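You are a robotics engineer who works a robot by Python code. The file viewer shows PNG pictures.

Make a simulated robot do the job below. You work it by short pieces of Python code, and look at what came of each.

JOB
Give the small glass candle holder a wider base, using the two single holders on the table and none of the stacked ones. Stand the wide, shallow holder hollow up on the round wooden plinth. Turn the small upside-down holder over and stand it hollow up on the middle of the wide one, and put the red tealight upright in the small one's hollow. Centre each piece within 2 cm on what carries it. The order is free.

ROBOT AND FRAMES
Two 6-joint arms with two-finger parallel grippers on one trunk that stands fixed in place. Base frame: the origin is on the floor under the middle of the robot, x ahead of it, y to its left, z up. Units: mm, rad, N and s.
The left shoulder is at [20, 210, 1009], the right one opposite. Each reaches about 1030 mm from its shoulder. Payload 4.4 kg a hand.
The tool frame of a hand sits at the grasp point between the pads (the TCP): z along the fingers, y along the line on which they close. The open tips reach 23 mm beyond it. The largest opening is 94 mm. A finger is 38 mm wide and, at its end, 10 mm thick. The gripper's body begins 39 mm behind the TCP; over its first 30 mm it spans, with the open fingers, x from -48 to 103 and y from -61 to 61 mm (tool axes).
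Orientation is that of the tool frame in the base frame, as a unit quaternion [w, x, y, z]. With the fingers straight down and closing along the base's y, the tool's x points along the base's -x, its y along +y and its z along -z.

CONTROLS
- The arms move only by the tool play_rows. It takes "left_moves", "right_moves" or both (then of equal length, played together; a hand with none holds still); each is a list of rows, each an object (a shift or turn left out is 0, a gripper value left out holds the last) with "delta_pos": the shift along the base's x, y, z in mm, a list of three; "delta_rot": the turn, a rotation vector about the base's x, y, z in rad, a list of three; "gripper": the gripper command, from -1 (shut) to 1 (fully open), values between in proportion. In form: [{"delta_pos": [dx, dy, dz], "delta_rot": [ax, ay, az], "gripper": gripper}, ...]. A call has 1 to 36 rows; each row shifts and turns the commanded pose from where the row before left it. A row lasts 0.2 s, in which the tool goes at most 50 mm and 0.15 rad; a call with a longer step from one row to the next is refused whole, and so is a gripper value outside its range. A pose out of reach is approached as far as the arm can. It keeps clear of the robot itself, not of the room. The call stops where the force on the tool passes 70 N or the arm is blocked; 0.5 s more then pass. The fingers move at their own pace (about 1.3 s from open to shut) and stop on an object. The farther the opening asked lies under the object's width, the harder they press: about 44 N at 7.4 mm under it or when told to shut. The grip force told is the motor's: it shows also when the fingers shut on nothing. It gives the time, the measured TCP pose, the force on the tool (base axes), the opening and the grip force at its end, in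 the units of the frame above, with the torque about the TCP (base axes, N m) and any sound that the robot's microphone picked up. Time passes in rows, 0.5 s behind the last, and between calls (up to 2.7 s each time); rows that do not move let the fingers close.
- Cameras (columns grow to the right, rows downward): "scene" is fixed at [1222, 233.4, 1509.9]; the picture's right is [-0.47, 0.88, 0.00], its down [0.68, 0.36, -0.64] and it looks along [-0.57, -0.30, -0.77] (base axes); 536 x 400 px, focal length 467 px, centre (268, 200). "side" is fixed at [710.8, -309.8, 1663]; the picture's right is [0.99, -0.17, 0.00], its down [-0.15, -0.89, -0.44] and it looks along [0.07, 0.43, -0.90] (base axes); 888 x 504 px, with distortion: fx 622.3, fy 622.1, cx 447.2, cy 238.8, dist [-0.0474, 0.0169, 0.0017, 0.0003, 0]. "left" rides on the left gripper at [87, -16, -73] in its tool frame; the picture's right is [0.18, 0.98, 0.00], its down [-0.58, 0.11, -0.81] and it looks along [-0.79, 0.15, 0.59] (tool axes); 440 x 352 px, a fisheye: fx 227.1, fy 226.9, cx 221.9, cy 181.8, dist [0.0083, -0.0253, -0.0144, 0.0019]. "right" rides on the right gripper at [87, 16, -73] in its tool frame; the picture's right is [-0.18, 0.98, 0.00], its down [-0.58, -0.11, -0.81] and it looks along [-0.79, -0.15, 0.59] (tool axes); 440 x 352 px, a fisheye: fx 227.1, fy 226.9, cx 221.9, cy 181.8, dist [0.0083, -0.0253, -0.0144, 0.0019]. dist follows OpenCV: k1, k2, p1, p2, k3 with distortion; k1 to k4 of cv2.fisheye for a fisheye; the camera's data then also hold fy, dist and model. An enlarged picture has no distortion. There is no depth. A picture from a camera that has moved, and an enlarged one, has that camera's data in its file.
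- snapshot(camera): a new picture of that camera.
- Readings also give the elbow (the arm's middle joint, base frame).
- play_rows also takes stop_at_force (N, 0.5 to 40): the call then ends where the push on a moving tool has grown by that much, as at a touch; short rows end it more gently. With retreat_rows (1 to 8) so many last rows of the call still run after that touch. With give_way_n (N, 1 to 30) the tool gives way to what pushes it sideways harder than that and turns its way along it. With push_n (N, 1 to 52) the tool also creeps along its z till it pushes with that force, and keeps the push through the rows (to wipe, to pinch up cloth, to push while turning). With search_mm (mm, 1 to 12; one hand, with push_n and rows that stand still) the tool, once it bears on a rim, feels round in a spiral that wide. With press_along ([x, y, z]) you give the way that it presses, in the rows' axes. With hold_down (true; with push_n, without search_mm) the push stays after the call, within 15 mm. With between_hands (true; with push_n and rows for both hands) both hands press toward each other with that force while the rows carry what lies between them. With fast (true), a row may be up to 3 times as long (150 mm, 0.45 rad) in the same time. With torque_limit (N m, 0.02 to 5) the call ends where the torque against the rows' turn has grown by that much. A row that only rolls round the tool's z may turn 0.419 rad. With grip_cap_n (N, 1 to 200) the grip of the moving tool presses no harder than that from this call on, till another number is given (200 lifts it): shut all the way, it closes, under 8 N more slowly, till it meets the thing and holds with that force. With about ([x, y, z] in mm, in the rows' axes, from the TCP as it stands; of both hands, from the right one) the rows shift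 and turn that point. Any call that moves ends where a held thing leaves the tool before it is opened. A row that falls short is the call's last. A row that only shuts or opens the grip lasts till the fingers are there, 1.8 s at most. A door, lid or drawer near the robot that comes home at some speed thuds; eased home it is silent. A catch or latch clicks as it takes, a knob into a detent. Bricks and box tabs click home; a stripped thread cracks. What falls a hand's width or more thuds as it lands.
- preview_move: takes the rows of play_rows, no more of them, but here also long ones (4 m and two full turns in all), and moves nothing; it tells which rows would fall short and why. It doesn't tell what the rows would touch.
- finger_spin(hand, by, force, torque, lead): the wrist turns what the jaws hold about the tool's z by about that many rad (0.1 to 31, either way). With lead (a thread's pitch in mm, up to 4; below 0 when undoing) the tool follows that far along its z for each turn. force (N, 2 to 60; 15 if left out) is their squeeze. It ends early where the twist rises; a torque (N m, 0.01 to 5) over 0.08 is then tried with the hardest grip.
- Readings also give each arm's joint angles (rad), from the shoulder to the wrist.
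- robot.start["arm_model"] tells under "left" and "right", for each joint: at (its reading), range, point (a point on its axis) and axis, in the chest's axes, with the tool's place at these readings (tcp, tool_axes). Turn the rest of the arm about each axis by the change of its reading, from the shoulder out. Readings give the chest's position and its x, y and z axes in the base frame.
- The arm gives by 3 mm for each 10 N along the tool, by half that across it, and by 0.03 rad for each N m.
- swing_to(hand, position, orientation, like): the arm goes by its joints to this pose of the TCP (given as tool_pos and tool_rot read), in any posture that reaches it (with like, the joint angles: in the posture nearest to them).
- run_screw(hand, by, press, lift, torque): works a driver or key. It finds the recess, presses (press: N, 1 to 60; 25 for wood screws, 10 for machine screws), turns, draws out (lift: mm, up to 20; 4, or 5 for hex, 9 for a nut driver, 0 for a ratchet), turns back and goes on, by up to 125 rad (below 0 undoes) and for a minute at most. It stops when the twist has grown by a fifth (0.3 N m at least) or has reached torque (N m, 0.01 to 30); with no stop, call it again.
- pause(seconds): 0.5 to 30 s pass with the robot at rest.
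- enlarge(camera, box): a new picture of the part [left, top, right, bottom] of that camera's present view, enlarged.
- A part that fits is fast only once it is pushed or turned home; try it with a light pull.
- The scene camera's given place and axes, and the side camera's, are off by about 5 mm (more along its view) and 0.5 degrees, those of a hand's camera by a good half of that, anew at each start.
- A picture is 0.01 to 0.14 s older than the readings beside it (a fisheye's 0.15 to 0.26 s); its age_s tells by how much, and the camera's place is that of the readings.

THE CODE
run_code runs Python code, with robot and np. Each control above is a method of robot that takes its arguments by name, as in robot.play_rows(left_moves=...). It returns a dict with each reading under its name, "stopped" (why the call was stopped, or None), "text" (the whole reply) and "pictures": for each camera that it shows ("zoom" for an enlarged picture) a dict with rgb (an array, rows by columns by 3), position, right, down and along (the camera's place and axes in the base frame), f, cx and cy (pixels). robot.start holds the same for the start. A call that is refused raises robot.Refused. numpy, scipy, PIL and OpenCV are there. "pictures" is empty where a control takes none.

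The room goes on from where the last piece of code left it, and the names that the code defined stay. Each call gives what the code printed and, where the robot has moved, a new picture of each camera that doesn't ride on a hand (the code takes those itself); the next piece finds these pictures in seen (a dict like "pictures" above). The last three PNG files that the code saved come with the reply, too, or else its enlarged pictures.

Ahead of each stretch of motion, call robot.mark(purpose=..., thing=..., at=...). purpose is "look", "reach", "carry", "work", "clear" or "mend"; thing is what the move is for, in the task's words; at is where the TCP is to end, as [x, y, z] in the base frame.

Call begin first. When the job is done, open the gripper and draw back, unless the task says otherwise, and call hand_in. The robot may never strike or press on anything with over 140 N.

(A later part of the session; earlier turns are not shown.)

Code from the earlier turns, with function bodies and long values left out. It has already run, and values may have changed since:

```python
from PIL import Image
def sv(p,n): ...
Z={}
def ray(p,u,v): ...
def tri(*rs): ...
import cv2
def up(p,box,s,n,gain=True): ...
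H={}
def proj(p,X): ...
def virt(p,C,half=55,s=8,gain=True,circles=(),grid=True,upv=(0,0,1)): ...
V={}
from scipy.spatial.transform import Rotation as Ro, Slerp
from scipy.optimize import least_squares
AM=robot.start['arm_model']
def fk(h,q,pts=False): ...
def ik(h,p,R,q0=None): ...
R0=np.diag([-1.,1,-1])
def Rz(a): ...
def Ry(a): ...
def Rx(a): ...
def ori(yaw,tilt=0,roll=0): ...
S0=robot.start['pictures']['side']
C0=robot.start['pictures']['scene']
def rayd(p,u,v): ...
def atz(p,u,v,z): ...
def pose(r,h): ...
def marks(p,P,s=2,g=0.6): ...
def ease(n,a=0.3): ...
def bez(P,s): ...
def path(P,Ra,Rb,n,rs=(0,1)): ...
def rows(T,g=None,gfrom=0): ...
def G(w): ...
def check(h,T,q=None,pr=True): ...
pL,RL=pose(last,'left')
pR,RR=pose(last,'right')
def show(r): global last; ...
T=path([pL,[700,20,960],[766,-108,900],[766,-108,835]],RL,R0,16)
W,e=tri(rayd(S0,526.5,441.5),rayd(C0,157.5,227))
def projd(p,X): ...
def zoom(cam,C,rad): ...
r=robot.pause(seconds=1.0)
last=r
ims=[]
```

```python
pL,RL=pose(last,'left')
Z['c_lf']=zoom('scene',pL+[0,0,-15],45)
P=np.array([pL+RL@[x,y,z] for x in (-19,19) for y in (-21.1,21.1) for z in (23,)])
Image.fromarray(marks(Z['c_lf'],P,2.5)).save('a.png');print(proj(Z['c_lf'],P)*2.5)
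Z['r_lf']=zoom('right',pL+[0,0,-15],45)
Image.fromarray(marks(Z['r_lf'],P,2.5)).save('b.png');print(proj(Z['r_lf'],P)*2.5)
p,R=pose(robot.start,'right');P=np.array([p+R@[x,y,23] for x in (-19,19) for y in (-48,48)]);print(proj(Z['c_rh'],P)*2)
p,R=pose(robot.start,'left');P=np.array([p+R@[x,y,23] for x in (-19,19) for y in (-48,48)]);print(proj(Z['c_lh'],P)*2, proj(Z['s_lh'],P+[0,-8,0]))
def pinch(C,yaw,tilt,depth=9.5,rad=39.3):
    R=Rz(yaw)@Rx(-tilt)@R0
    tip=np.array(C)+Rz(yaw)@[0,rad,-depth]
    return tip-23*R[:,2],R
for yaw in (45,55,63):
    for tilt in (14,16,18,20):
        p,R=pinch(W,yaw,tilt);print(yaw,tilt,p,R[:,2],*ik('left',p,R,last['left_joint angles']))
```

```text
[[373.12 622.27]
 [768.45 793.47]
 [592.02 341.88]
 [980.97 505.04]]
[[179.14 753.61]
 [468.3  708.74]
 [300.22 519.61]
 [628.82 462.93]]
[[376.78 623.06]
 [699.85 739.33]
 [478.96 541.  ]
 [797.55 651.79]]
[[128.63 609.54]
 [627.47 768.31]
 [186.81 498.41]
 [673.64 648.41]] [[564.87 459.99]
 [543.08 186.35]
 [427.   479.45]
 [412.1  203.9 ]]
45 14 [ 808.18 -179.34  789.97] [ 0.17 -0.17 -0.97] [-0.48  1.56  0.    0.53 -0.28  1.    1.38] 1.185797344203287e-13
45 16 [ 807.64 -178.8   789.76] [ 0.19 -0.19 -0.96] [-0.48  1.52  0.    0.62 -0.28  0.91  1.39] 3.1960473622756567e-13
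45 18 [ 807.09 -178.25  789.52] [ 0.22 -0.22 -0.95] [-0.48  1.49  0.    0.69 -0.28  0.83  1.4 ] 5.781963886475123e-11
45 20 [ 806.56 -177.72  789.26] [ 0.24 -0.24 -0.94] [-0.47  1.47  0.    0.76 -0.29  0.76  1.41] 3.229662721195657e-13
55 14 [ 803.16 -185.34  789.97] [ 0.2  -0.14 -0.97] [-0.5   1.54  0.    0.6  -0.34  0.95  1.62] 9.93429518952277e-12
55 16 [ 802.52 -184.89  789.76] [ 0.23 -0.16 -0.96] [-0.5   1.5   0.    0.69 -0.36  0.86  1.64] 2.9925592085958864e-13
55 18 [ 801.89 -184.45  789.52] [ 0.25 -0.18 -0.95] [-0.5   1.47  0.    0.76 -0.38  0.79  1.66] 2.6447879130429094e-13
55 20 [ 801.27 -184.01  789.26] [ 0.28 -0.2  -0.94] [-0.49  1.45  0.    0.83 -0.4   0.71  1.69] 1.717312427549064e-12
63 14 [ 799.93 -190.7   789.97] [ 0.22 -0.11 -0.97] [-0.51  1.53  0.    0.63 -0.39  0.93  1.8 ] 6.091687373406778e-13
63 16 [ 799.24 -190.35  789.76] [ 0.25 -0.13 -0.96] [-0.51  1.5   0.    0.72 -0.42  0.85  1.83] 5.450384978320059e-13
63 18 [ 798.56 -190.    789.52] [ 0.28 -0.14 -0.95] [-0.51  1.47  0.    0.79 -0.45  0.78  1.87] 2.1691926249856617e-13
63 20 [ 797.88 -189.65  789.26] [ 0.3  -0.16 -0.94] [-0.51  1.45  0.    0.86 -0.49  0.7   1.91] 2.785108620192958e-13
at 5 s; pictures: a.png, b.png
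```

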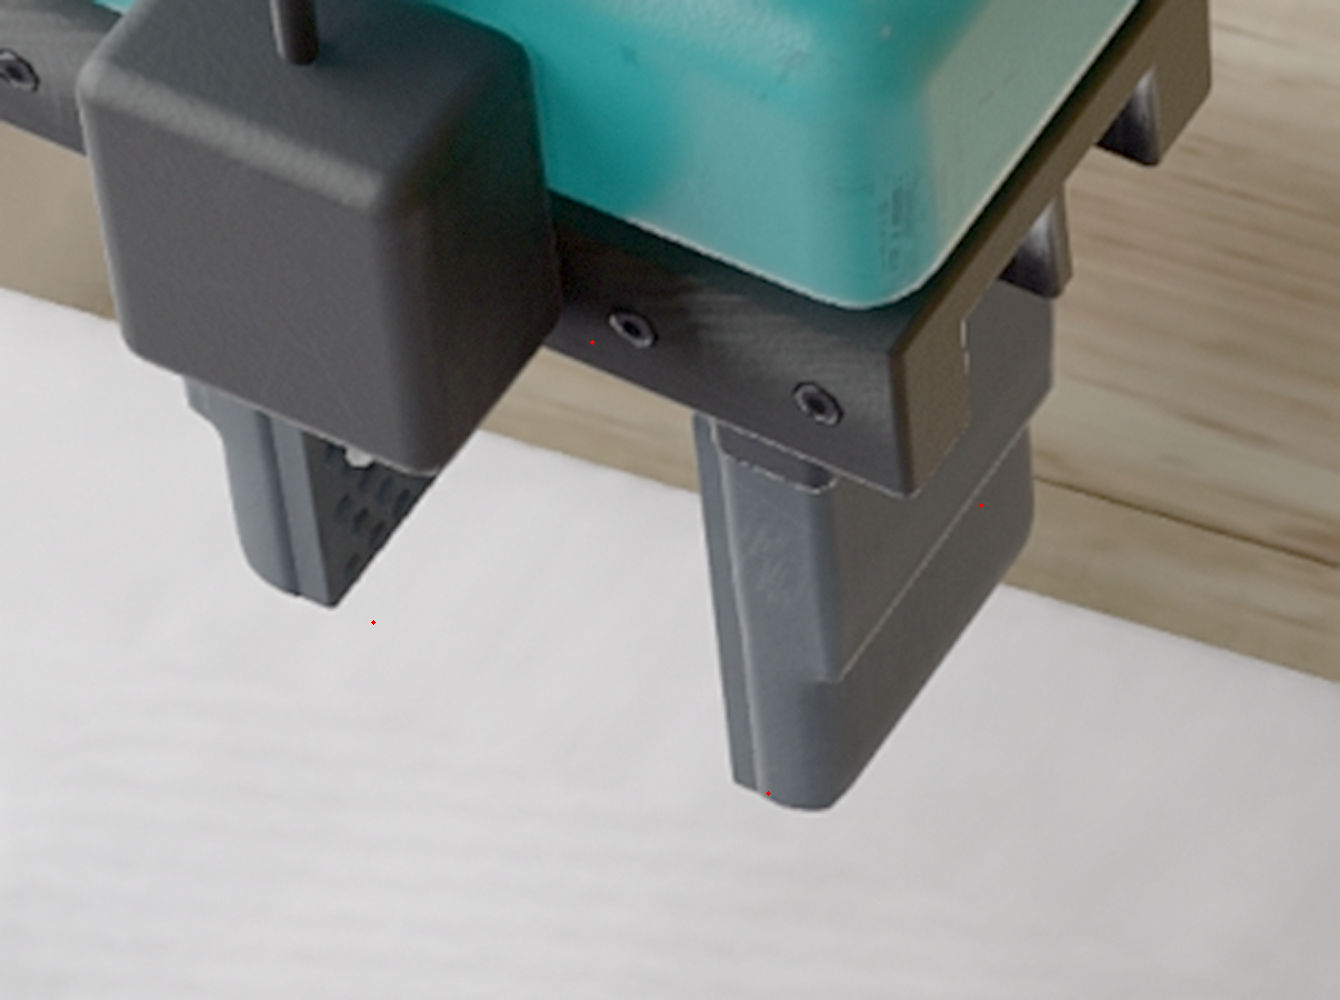

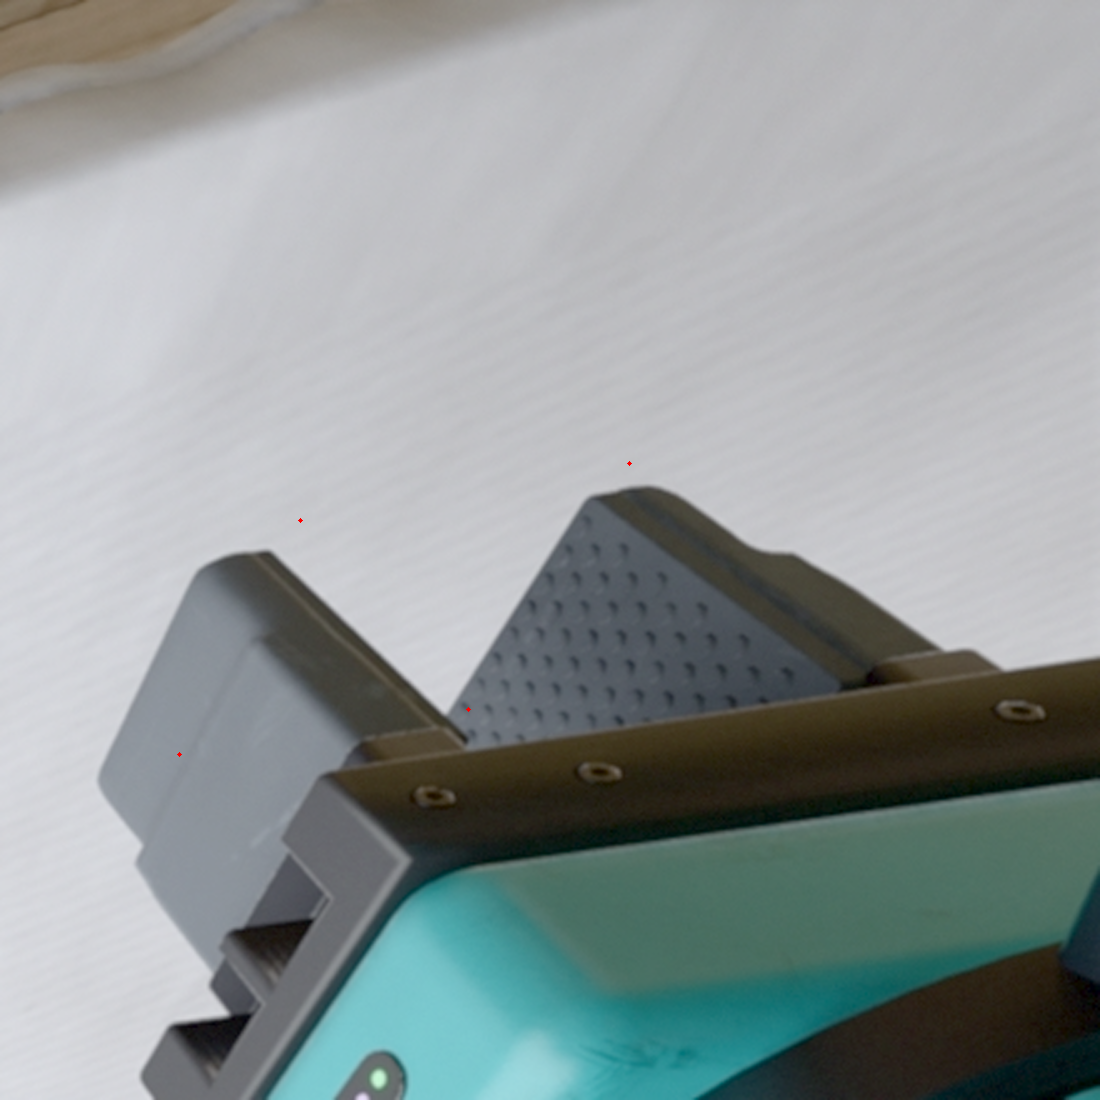

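```python
L0=pose(robot.start,'left');Rr0=pose(robot.start,'right');L1=pose(last,'left')
CAMS=['scene','side','left','right']
def mk(p,cam,Rt=None):
    return dict(cam=cam,Rt=np.eye(3) if Rt is None else Rt,**{k:p[k] for k in ('position','right','down','along','f','cx','cy')})
def corr(p,cam,Rt=None,cal=None):
    cal=CAL if cal is None else cal;c=cal[CAMS.index(cam)];Rt=np.eye(3) if Rt is None else Rt
    q=dict(p);M=Ro.from_rotvec(Rt@c[3:]).as_matrix();q['position']=p['position']+Rt@c[:3]
    for k in('right','down','along'): q[k]=M@p[k]
    return q
FO=[] # finger obs: view, pose, width, sx, sy, u, v
for v,ps,w,s,obs in [(mk(Z['c_lf'],'scene'),L1,40.3,2.5,[(-1,-1,333,607),(-1,1,735,780)]),
 (mk(Z['r_lf'],'right',Rr0[1]),L1,40.3,2.5,[(1,-1,271,552),(1,1,592,495)]),
 (mk(Z['c_rh'],'scene'),Rr0,94,2,[(-1,-1,348,604),(-1,1,677,722),(1,-1,450,525)]),
 (mk(Z['c_lh'],'scene'),L0,94,2,[(-1,-1,147,584),(-1,1,655,745)]),
 (mk(Z['lefta'],'left',L0[1]),L0,94,1.5,[(1,-1,421,179),(-1,-1,470,520)]),
 (mk(Z['leftb'],'left',L0[1]),L0,94,1.5,[(1,1,260,174),(-1,1,75,454)]),
 (mk(Z['righta'],'right',Rr0[1]),Rr0,94,1.5,[(1,-1,404,152),(-1,-1,583,425)]),
 (mk(Z['rightb'],'right',Rr0[1]),Rr0,94,1.5,[(1,1,176,185),(-1,1,133,487)])]:
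    for sx,sy,u,vv in obs: FO.append((v,ps,w,sx,sy,u/s,vv/s))
LM=dict(sp1=[808.6,161,750],sp2=[933.5,187,750],tea=[988,-147,764],wick=[987,-146,770],plinth=[739,215,765],w1=[766,-148,777],w3=[840,-211,777],small=[880,231,775])
PO=[('sp1',mk(Z['s_plinth'],'side'),703,379),('sp1',mk(Z['c_plinth'],'scene'),71,284),('sp1',mk(Z['l_small'],'left',L0[1]),18,7.5),
('sp2',mk(Z['s_small'],'side'),671,374),('sp2',mk(Z['c_small'],'scene'),74,287),('sp2',mk(Z['l_small'],'left',L0[1]),74,296),
('tea',mk(Z['s_tea'],'side'),445,254),('tea',mk(Z['c_tea'],'scene'),268,192),('wick',mk(Z['s_tea'],'side'),447,242),('wick',mk(Z['c_tea'],'scene'),268,177),
('plinth',mk(Z['s_plinth'],'side'),445,237),('plinth',mk(Z['c_plinth'],'scene'),277,180),
('small',mk(V['l_small'],'left',L0[1]),486,282),('small',mk(V['l_small2'],'left',L1[1]),471,309)]
RO=[('w1',mk(V['l_wide'],'left',L0[1]),61,798,208,612),('w1',mk(V['r_wide'],'right',Rr0[1]),89,826,131,636),('w1',mk(V['c_wide'],'scene'),54,802,123,651),
('w3',mk(V['s_wide3'],'side'),41,590,63,558),('w3',mk(V['c_wide3'],'scene'),36,595,121,518),('w3',mk(V['l_wide3'],'left',L1[1]),None,598,202,492),('w3',mk(V['r_wide3'],'right',Rr0[1]),58,604,None,492)]
def solve():
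    global CAL,LMs,FP
    names=list(LM)
    def unpack(x): return x[:24].reshape(4,6),x[24:29],dict(zip(names,x[29:].reshape(-1,3)))
    def f(x):
        cal,fp,lm=unpack(x);res=[]
        def off(v,u,vv,X):
            o,d=ray(corr(v,v['cam'],v['Rt'],cal),u,vv);return np.cross(X-o,d)
        for v,ps,w,sx,sy,u,vv in FO: res+=list(off(v,u,vv,ps[0]+ps[1]@[sx*fp[0],sy*(w/2+fp[1]),fp[2]])/0.5)
        for n,v,u,vv in PO: res+=list(off(v,u,vv,lm[n])/0.6)
        for n,v,uL,uR,vf,vn in RO:
            q=corr(v,v['cam'],v['Rt'],cal);C=lm[n];h=C-q['position'];h[2]=0;h/=np.linalg.norm(h);rt=np.cross(h,[0,0,1]);s=q['f']/np.linalg.norm(C-q['position'])
            if uL: res.append((proj(q,C-rt*fp[3]*1.01-[0,0,4])[0,0]-uL)/s/.5)
            if uR: res.append((proj(q,C+rt*fp[3]*1.01-[0,0,4])[0,0]-uR)/s/.5)
            if vf: res.append((proj(q,C+h*(fp[3]-2)-[0,0,2]-2*q['down'])[0,1]-vf)/s/.5)
            if vn: res.append((proj(q,C-h*(fp[4]+2)-[0,0,2]-2*q['down'])[0,1]-vn)/s/.6)
        for i in range(4): res+=list(cal[i,:3]/(5 if i<2 else 2))+list(cal[i,3:]/(0.007 if i<2 else 0.004))
        res+=[(fp[0]-19)/.7,(fp[1]-.7)/.5,(fp[2]-23)/.5,(lm['sp1'][2]-lm['sp2'][2])/.5,(lm['w1'][2]-lm['w3'][2])/.2]
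        return np.array(res)
    s=least_squares(f,np.r_[np.zeros(24),19,.7,23,46,39.5,np.array([LM[n] for n in names],float).ravel()],x_scale='jac')
    CAL,FP,LMs=unpack(s.x);print('rms',np.sqrt(np.mean(s.fun**2)),np.abs(s.fun).max());print(CAL*[1,1,1,57.3,57.3,57.3]);print(FP);print(LMs)
solve()
```

```text
rms 0.5272055225304283 2.458240274682047
[[ -8.16  -3.24 -12.29  -0.07  -0.04  -0.15]
 [  1.12   1.61  -3.61  -0.06  -0.03   0.19]
 [  0.26   1.8   -0.08   0.29  -0.07   0.02]
 [  2.36   0.48  -2.7    0.03   0.34  -0.15]]
[18.44  0.87 23.01 45.49 37.91]
{'sp1': array([808.16, 159.77, 751.02]), 'sp2': array([931.71, 184.74, 751.  ]), 'tea': array([ 985.56, -145.11,  763.89]), 'wick': array([ 984.5 , -143.9 ,  771.39]), 'plinth': array([739.21, 212.75, 764.06]), 'w1': array([ 765.79, -145.92,  778.12]), 'w3': array([ 839.25, -208.48,  778.11]), 'small': array([880.06, 228.01, 775.73])}
at 5 s; pictures: none, as the robot has not moved
```

```python
W=LMs['w3'].copy()
pg,Rg=pinch(W,50,15,depth=9,rad=38.8)
ph=pg-24*Rg[:,2]
T=path([pL,ph-22*Rg[:,2],ph],RL,Rg,9,rs=(0,0.97))
Q=check('left',T,last['left_joint angles'])
print(robot.preview_move(left_moves=rows(T+[(pg,Rg)]))['text'])
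_,_,P=fk('left',last['left_joint angles'],True);print(P)
o,d=rayd(S0,420,416)
def ax6(h,q):
    m=AM[h];R=np.eye(3)
    for i in [0,1,3,4]: R=R@Ro.from_rotvec(np.array(m['axis'][i])*(q[i]-m['at'][i])).as_matrix()
    return R@np.array(m['axis'][5])
a=ax6('left',last['left_joint angles']);X,e=tri((o,d),(P[5],a));print('cap',X,e,(X-P[5])@a)
box=np.array([pR+RR@[x,y,z] for x in np.linspace(-28,28,5) for y in np.linspace(-61,61,7) for z in np.linspace(-110,23,14)])
for q in list(Q)+[ik('left',pg,Rg,Q[-1])[0]]:
    _,_,P=fk('left',q,True);a=-ax6('left',q);u=(box-P[5])@a;rr=np.linalg.norm(box-P[5]-u[:,None]*a,axis=1)
    print(P[5],a,np.hypot(np.maximum(u-120,0),np.maximum(rr-50,0)).min().round())
```

```text
left err 0.0 dq [0.01 0.03 0.   0.06 0.02 0.06 0.14] end [-0.5   1.45  0.    0.72 -0.32  0.9   1.53] min|j6| 0.9 step 15.7 0.131
every row is in reach
[[  20.4   148.4   841.8 ]
 [  20.4   209.6  1009.5 ]
 [ 142.72  162.77 1059.72]
 [ 436.32   36.04 1140.72]
 [ 543.14  -27.24 1123.46]
 [ 766.44 -107.41 1013.15]
 [ 766.61 -107.47  943.15]]
cap [ 701.95 -193.13 1013.04] [np.float64(0.26222799286803333), np.float64(0.26221883453337)] -107.26983871212164
[ 766.2  -106.82 1011.9 ] [-0.6 -0.8  0. ] 55.0
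[ 767.82 -110.54 1011.92] [-0.6  -0.8   0.01] 53.0
[ 771.01 -118.7  1011.49] [-0.59 -0.81  0.02] 48.0
[ 773.62 -127.47 1009.97] [-0.58 -0.81  0.03] 42.0
[ 774.65 -134.57 1007.29] [-0.58 -0.81  0.04] 37.0
[ 774.11 -139.9  1003.51] [-0.58 -0.81  0.04] 32.0
[ 772.1  -143.54  998.61] [-0.59 -0.81  0.04] 28.0
[ 768.79 -145.53  992.76] [-0.6  -0.8   0.03] 25.0
[ 765.34 -146.02  987.48] [-0.61 -0.79  0.01] 22.0
[ 765.12 -146.29  985.48] [-0.61 -0.79  0.01] 22.0
[ 769.88 -150.29  962.3 ] [-0.6  -0.8   0.02] 22.0
at 5 s; pictures: scene, side
```

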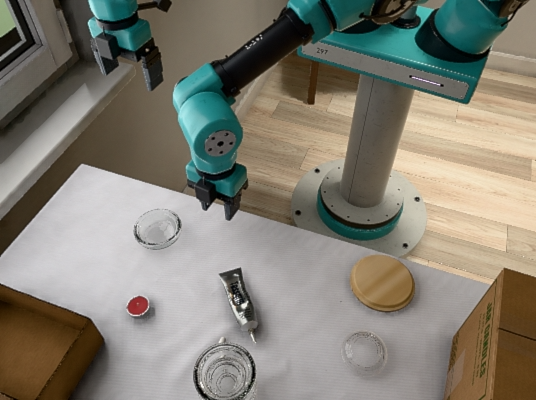

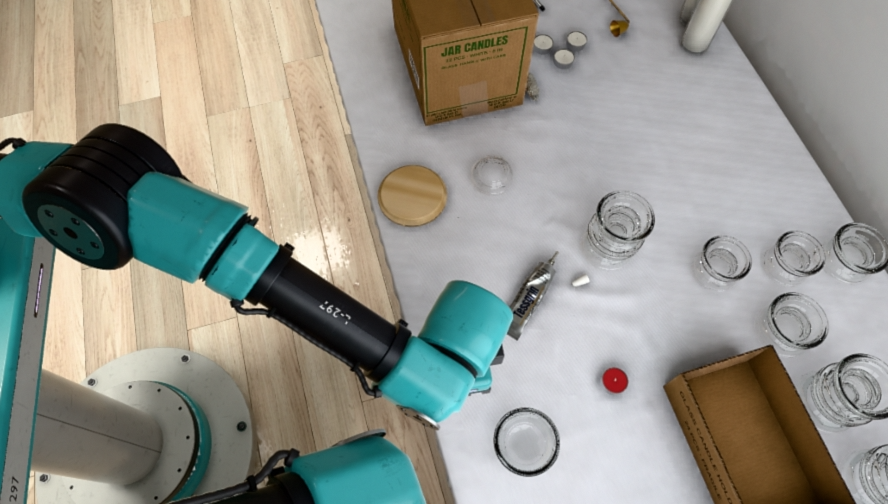

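```python
def show(r,hs=('left','right')):
    global last,pL,RL,pR,RR
    last=r;pL,RL=pose(r,'left');pR,RR=pose(r,'right')
    print('stopped',r['stopped'])
    for l in r['text'].split('\n'):
        if l.startswith('chest') or 'elbow' in l or 'tool_rot' in l: continue
        if (l.startswith('left') and 'left' not in hs) or (l.startswith('right') and 'right' not in hs): continue
        print(l)
def view(cam,C,rad=55,s=6,**k):
    z=zoom(cam,C,rad*1.15);z=corr(z,cam,{'left':RL,'right':RR}.get(cam))
    v=virt(z,C,half=rad,s=s,**k);v['src']=z;return v
def sheet(vs,n):
    ims=[v['rgb'] for v in vs]
    Image.fromarray(np.hstack(ims) if len(ims)<4 else np.vstack([np.hstack(ims[:2]),np.hstack(ims[2:])])).save(n)
robot.mark(purpose='reach',thing='wide, shallow holder',at=pg.tolist())
show(robot.play_rows(left_moves=rows(T,G(34))),['left']);print(ph,Ro.from_matrix(RL@Rg.T).as_rotvec()*57.3)
sheet([view(c,W,circles=[(*W,44.5),(*W,39)]) for c in CAMS],'a.png')
```

```text
stopped None
clock: 6.8
left_tool_pos: [800.1, -177.5, 813.8]
left_force: [-0.9, 0.3, 0.6]
left_torque: [0.03, 0.0, 0.01]
left_gripper_width: 34.0
left_grasp_force: 0.0
left_joint angles: [-0.497, 1.457, 0.0, 0.716, -0.325, 0.904, 1.527]
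left joints allow a turn about the tool's z of: [4.538, -1.396]
[ 800.2  -175.73  814.51] [ 0.04  0.02 -0.12]
at 7 s; pictures: scene, side, a.png
```

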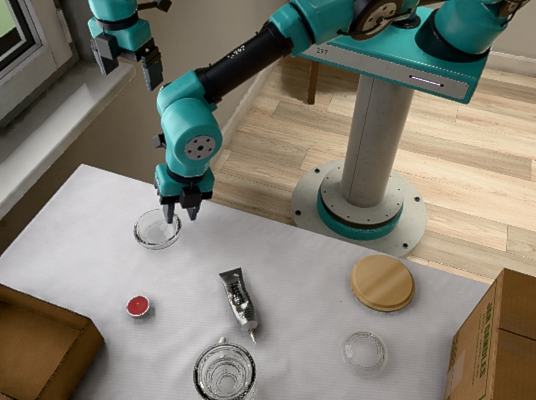

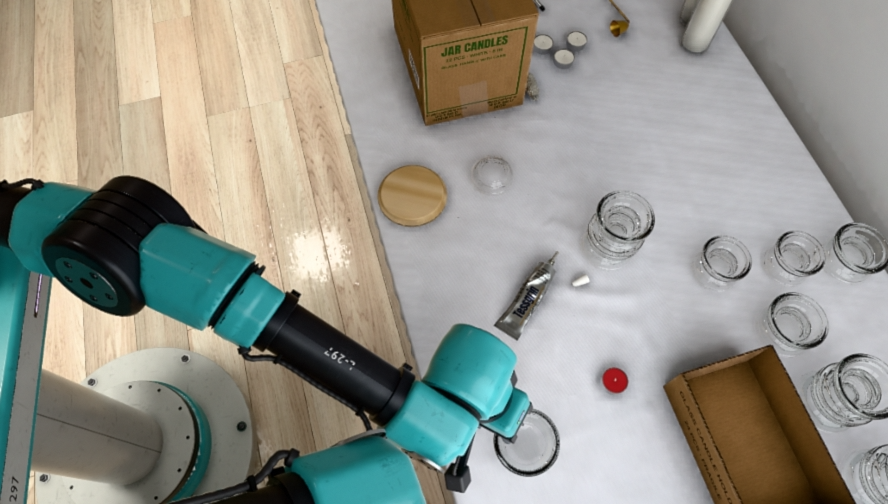

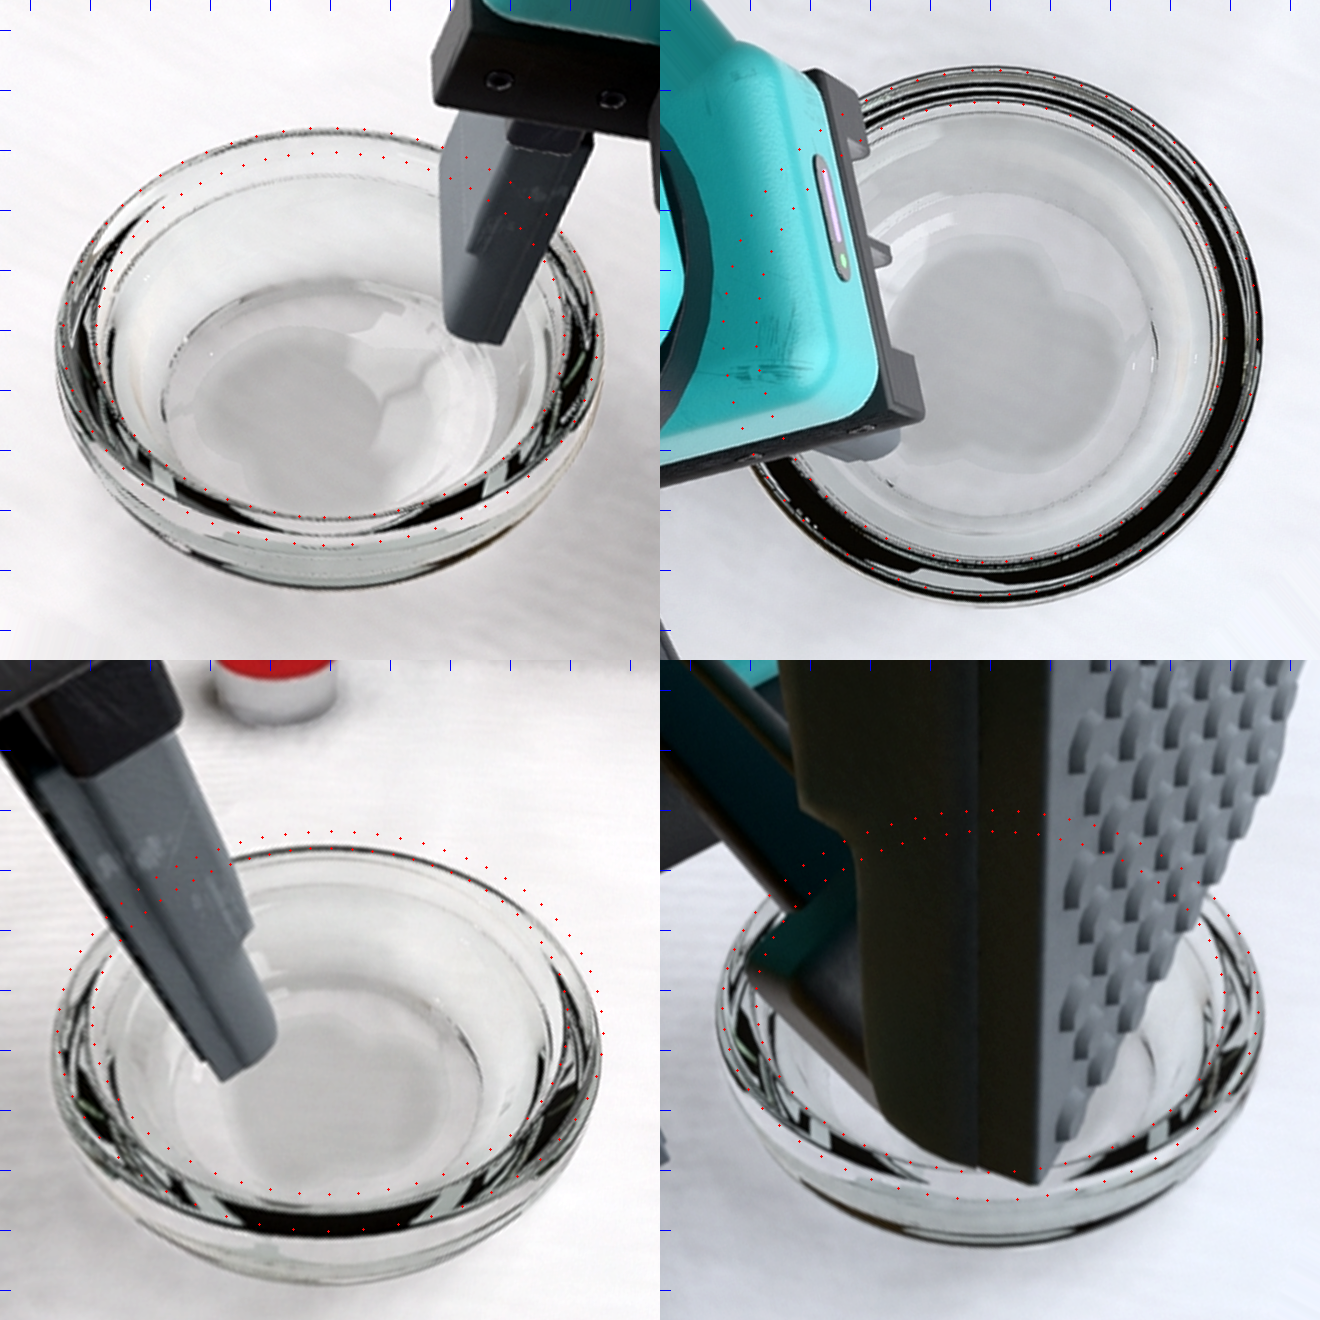

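```python
cL=(ph+[-0.2,-1.2,0.1],Rg)
pg,Rg=pinch(W,50,15,depth=9.5,rad=38.8)
T=path([cL[0],pg],Rg,Rg,4)
show(robot.play_rows(left_moves=rows(T)+[dict(gripper=-1),dict(),dict()],grip_cap_n=30),['left']);cL=T[-1];print(pg)
sheet([view(c,W,circles=[(*W,44.5),(*W,39)]) for c in ['scene','left']],'a.png')
```

```text
stopped None
clock: 9.6
left_tool_pos: [804.3, -178.8, 791.6]
left_force: [-2.1, 0.3, 1.8]
left_mean force: [-1.5, 0.09, 2.43]
left_torque: [-0.07, -0.01, -0.03]
left_gripper_width: 15.2
left_grasp_force: 26.3
left_joint angles: [-0.489, 1.52, 0.0, 0.632, -0.318, 0.918, 1.508]
left joints allow a turn about the tool's z of: [4.363, -1.396]
[ 804.96 -179.72  790.82]
at 10 s; pictures: scene, side, a.png
```

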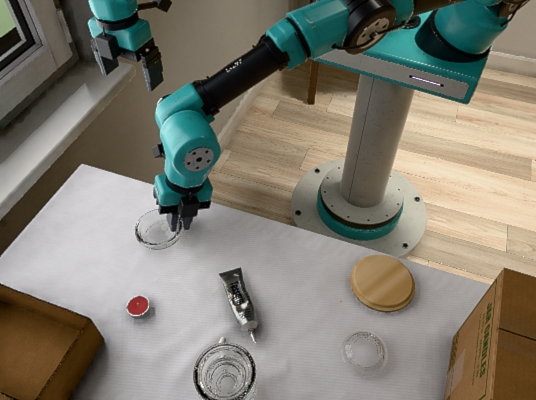

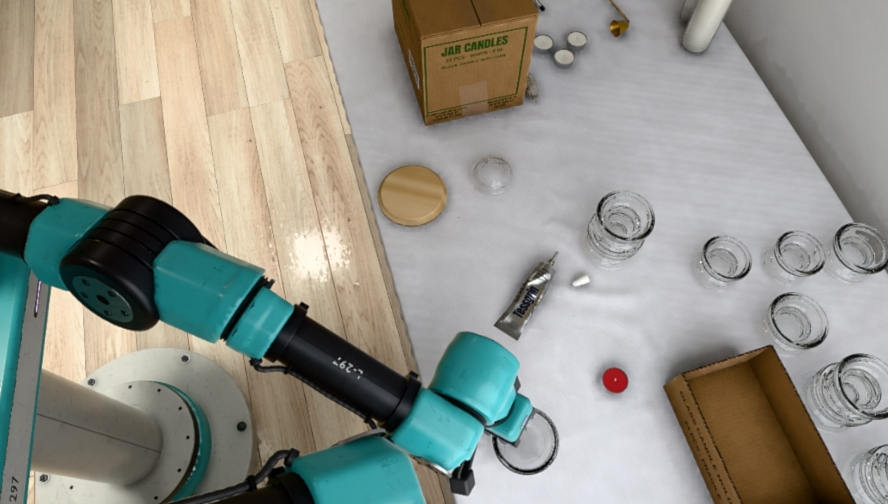

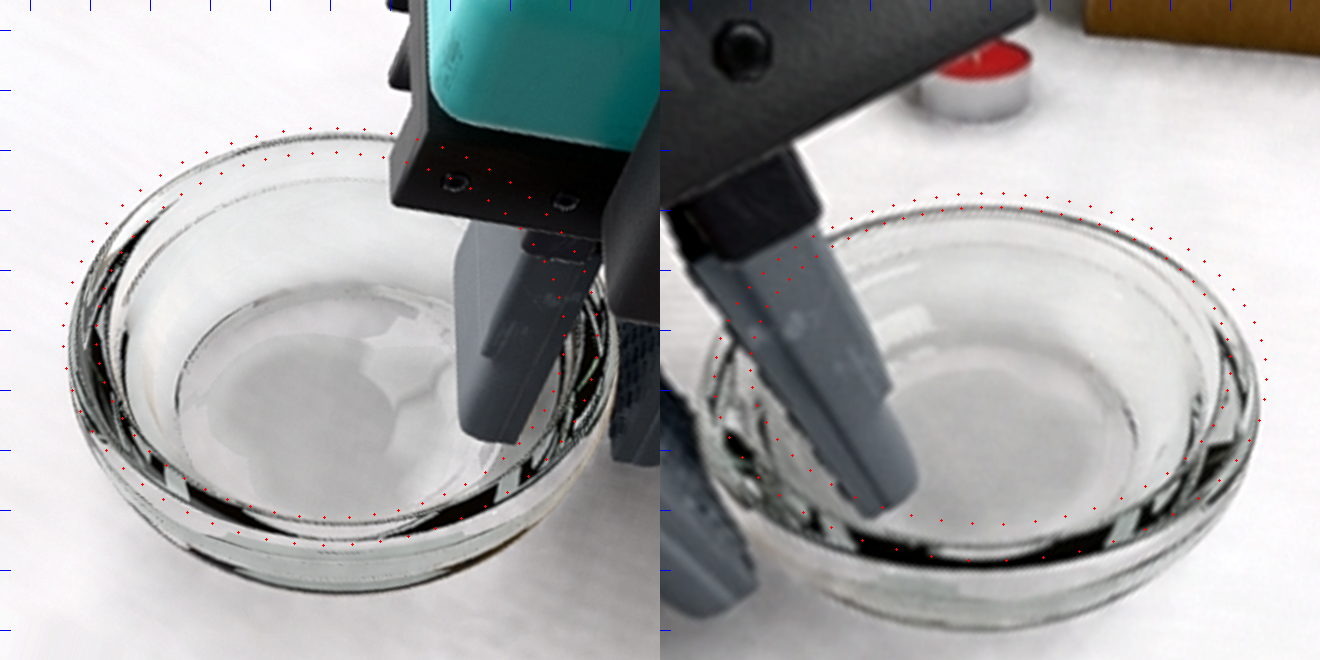

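```python
PL=LMs['plinth'].copy()
Wg=W+[-1.3,2.0,0];offW=RL.T@(Wg-pL);zgW=pL[2]
tgt=np.r_[PL[:2]-(Rg@offW)[:2],zgW+14]
robot.mark(purpose='carry',thing='wide, shallow holder',at=tgt.tolist())
T=path([cL[0],cL[0]+[0,0,15],cL[0]+[-3,8,28]],Rg,Rg,4)
show(robot.play_rows(left_moves=rows(T)+[dict()]),['left']);cL=T[-1]
C=pL+RL@offW
vs=[view(c,C,circles=[(*C,44.5),(*C,39)]) for c in CAMS];sheet(vs,'a.png')
```

```text
stopped None
clock: 11.0
left_tool_pos: [802.4, -169.6, 818.2]
left_force: [0.0, 1.0, -2.4]
left_torque: [0.06, 0.05, -0.01]
left_gripper_width: 14.8
left_grasp_force: 24.3
left_joint angles: [-0.492, 1.45, 0.0, 0.712, -0.321, 0.915, 1.515]
left joints allow a turn about the tool's z of: [4.538, -1.396]
at 11 s; pictures: scene, side, a.png
```

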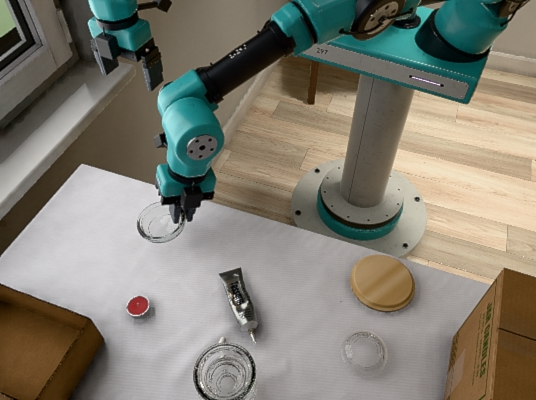

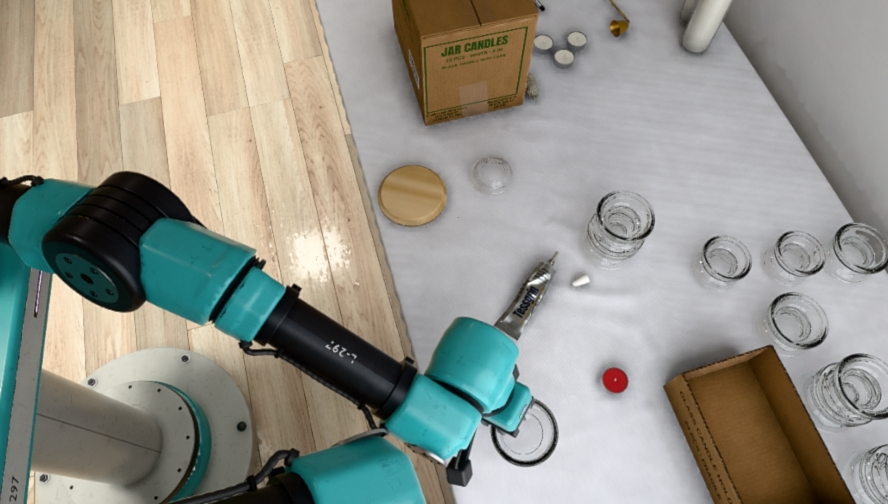

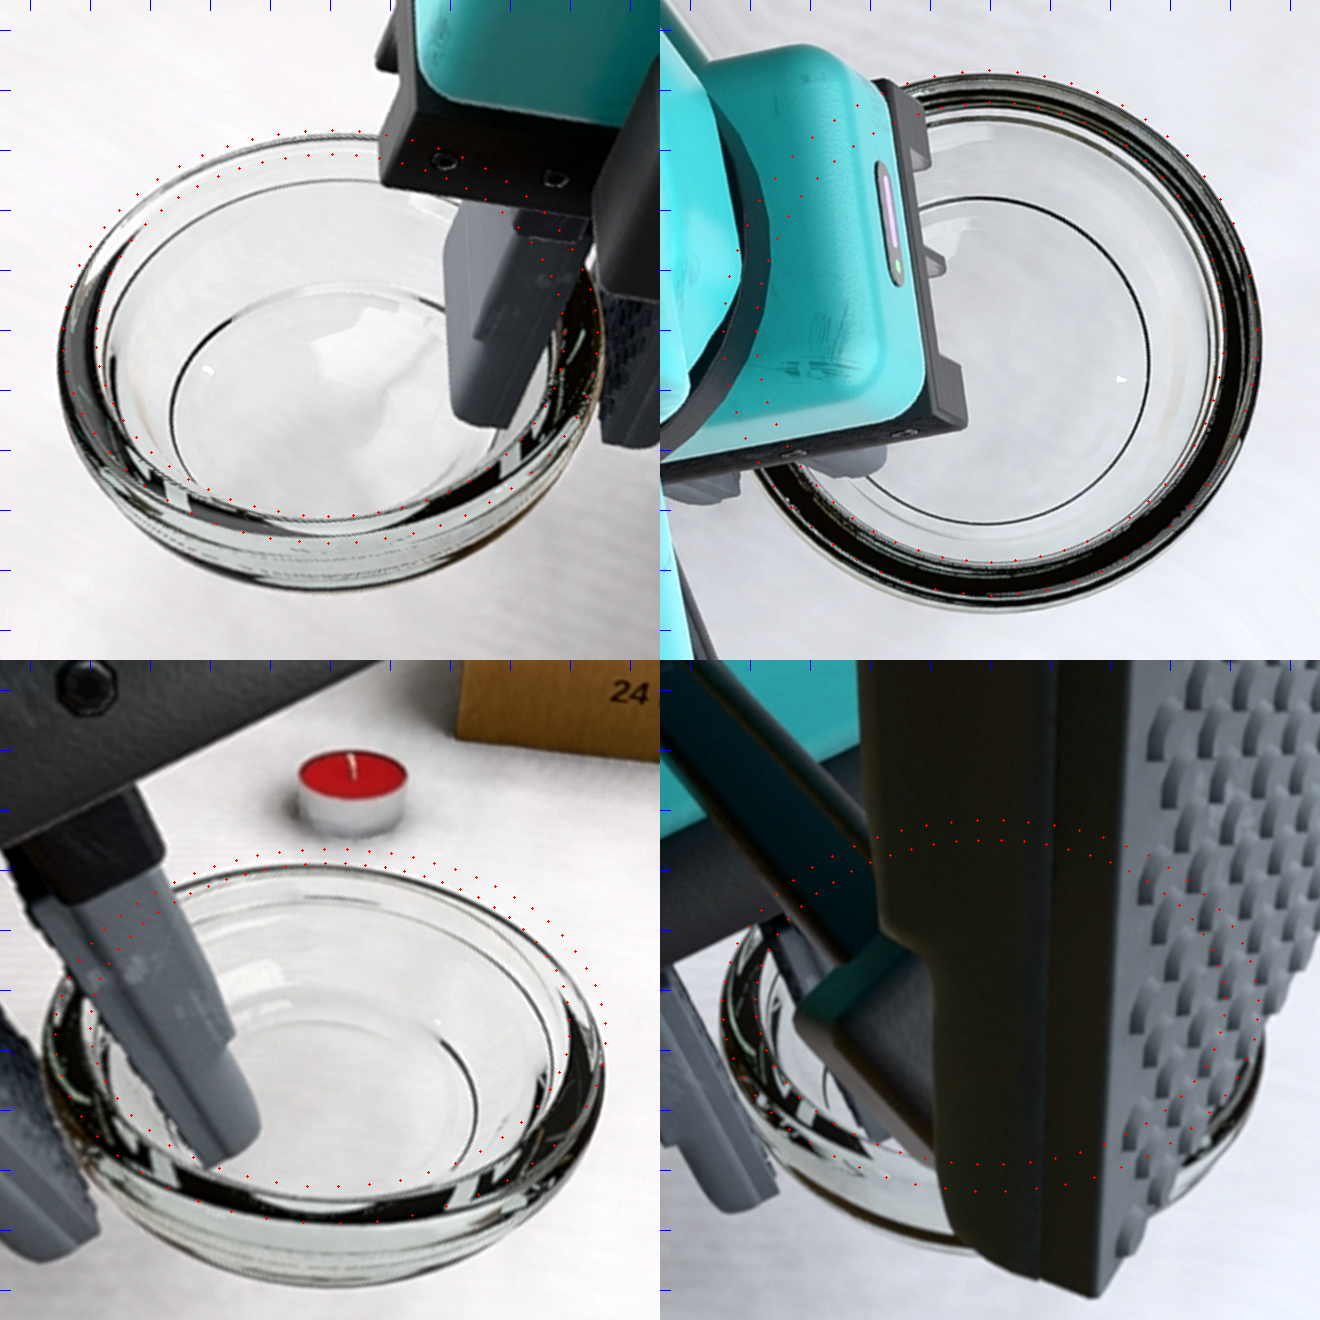

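```python
TE=LMs['tea'].copy()
V['l_tea']=view('left',TE,rad=30,s=12,circles=[(*TE,19),(*TE[:2],749,19)]);sv(V['l_tea'],'b.png');L2=(pL,RL)
Rp=Rz(50)@Rx(-16)@R0
end=tgt+[0,0.5,10]
T=path([cL[0],cL[0]+[-25,90,35],end+[8,-60,45],end],Rg,Rp,16)
check('left',T,last['left_joint angles'])
show(robot.play_rows(left_moves=rows(T)+[dict()]),['left']);cL=T[-1];print(end)
C=pL+Rg@offW;print(C)
vs=[view(c,C-[0,0,15],rad=70,s=4.5,circles=[(*C,44.5),(*PL,50)]) for c in CAMS];sheet(vs,'a.png')
```

```text
left err 0.0 dq [0.05 0.07 0.   0.12 0.02 0.06 0.05] end [ 0.    0.87  0.    1.68 -0.43  0.4   1.21] min|j6| 0.4 step 41.2 0.001
stopped None
clock: 14.7
left_tool_pos: [704.8, 240.5, 816.7]
left_force: [-0.2, -0.2, -1.6]
left_torque: [0.04, 0.06, -0.02]
left_gripper_width: 14.7
left_grasp_force: 24.2
left_joint angles: [0.005, 0.873, 0.0, 1.681, -0.421, 0.403, 1.201]
left joints allow a turn about the tool's z of: [4.189, -1.745]
[705.49 240.8  815.6 ]
[738.52 212.95 803.12]
Traceback (most recent call last):
  File "code22", line 9, in <module>
    vs=[view(c,C-[0,0,15],rad=70,s=4.5,circles=[(*C,44.5),(*PL,50)]) for c in CAMS];sheet(vs,'a.png')
        ~~~~^^^^^^^^^^^^^^^^^^^^^^^^^^^^^^^^^^^^^^^^^^^^^^^^^^^^^^^^
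  File "code19", line 10, in view
    z=zoom(cam,C,rad*1.15);z=corr(z,cam,{'left':RL,'right':RR}.get(cam))
  File "code14", line 16, in zoom
    return robot.enlarge(camera=cam,box=b)['pictures']['zoom']
           ~~~~~~~~~~~~~^^^^^^^^^^^^^^^^^^
Refused: 443 is not a number from 0 to 440
at 15 s; pictures: scene, side, b.png
```

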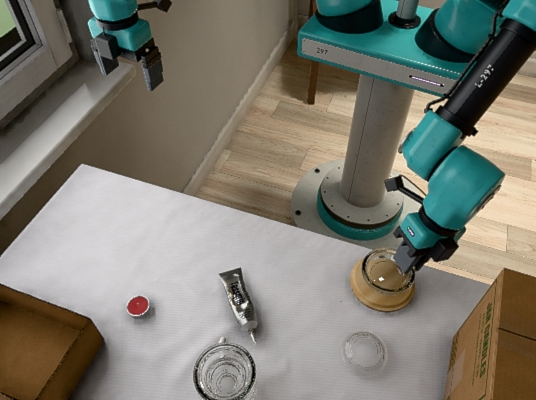

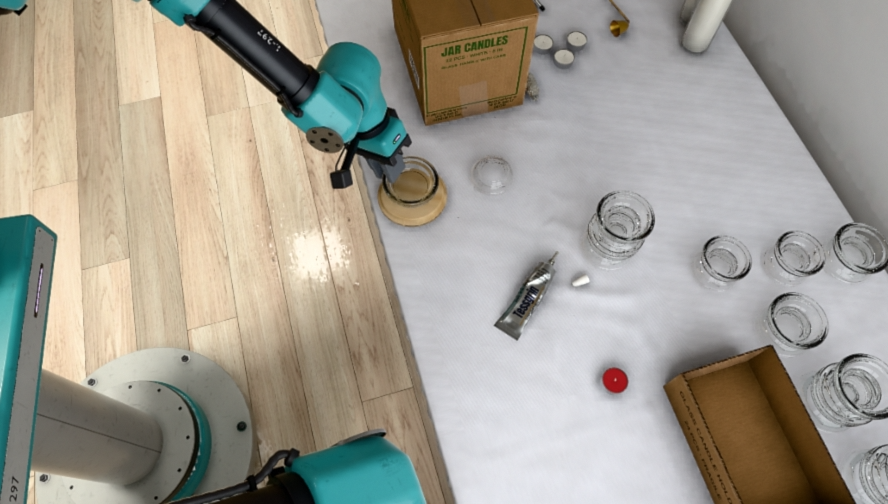

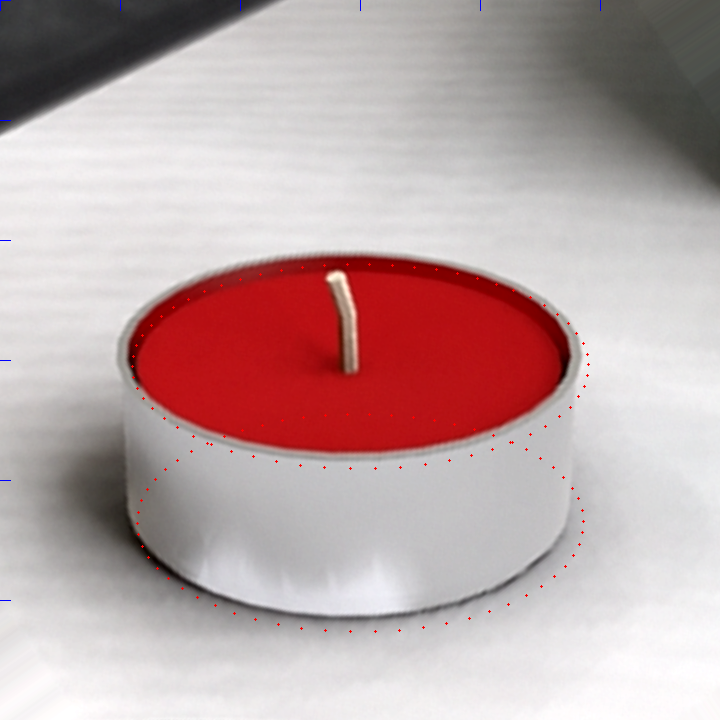

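```python
show(robot.play_rows(left_moves=[dict(delta_pos=[0.3,0,-4])]*2+[dict(delta_pos=[0,0,-1.5])]*7,stop_at_force=3),['left'])
C=pL+Rg@offW;print(C)
vs=[view(c,C-[0,0,15],rad=70,s=4,circles=[(*C,44.5),(*PL,50)]) for c in CAMS[:3]];sheet(vs,'a.png')
```

```text
stopped stopped in row 3 (left hand): the force on the tool changed by as much as was asked; the commanded pose now lies on the row's line, as far along as the tool got
clock: 15.8
left_tool_pos: [706.5, 241.9, 811.0]
left_force: [0.4, 1.1, -1.7]
left_torque: [0.05, 0.07, 0.03]
left_gripper_width: 14.7
left_grasp_force: 23.7
left_joint angles: [0.007, 0.881, 0.0, 1.677, -0.424, 0.398, 1.201]
left joints allow a turn about the tool's z of: [4.189, -1.745]
stopped in row 3 (left hand): the force on the tool changed by as much as was asked; the commanded pose now lies on the row's line, as far along as the tool got
[740.22 214.35 797.42]
at 16 s; pictures: scene, side, a.png
```

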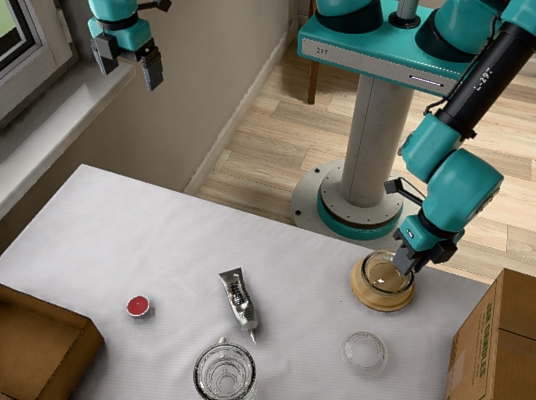

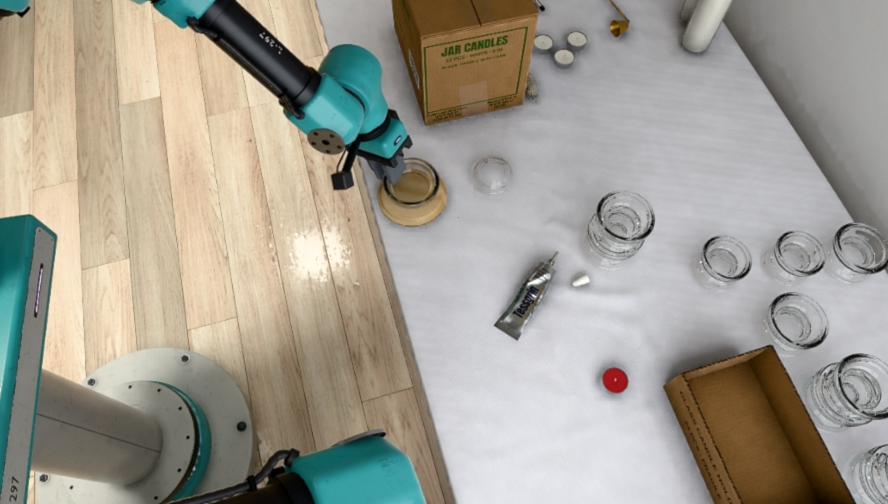

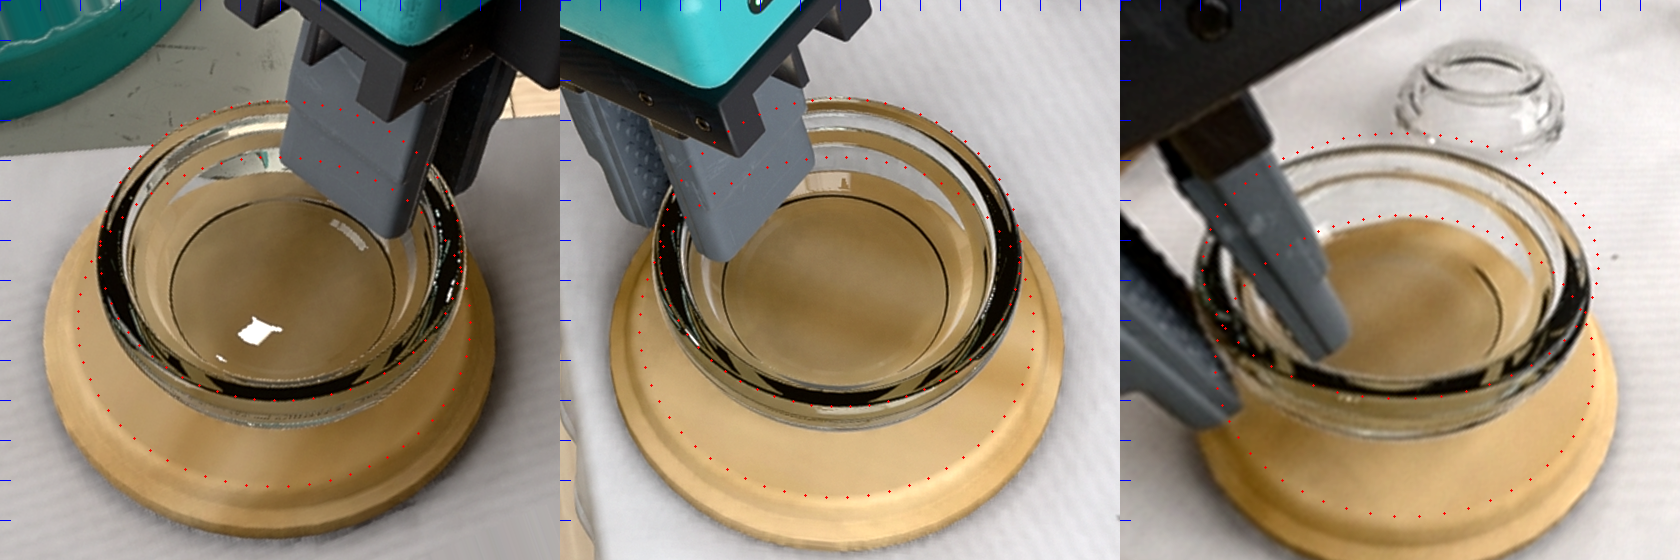

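```python
show(robot.play_rows(left_moves=[dict(delta_pos=[-0.3,-0.4,-1.5])]*2+[dict(delta_pos=[0,0,-1.0])]*4+[{},{},{}],stop_at_force=5),['left'])
C=pL+Rg@offW;print(C)
vs=[view(c,C-[0,0,15],rad=70,s=4,circles=[(*C,44.5),(*PL,50)]) for c in CAMS[:3]];sheet(vs,'a.png')
```

```text
stopped stopped in row 3 (left hand): the force on the tool changed by as much as was asked; the commanded pose now lies on the row's line, as far along as the tool got
clock: 17.0
left_tool_pos: [706.2, 239.8, 809.1]
left_force: [0.2, -0.3, -0.5]
left_torque: [-0.03, -0.02, 0.03]
left_gripper_width: 14.7
left_grasp_force: 23.9
left_joint angles: [0.007, 0.88, 0.0, 1.684, -0.433, 0.386, 1.211]
left joints allow a turn about the tool's z of: [4.189, -1.745]
stopped in row 3 (left hand): the force on the tool changed by as much as was asked; the commanded pose now lies on the row's line, as far along as the tool got
[739.92 212.25 795.52]
at 17 s; pictures: scene, side, a.png
```

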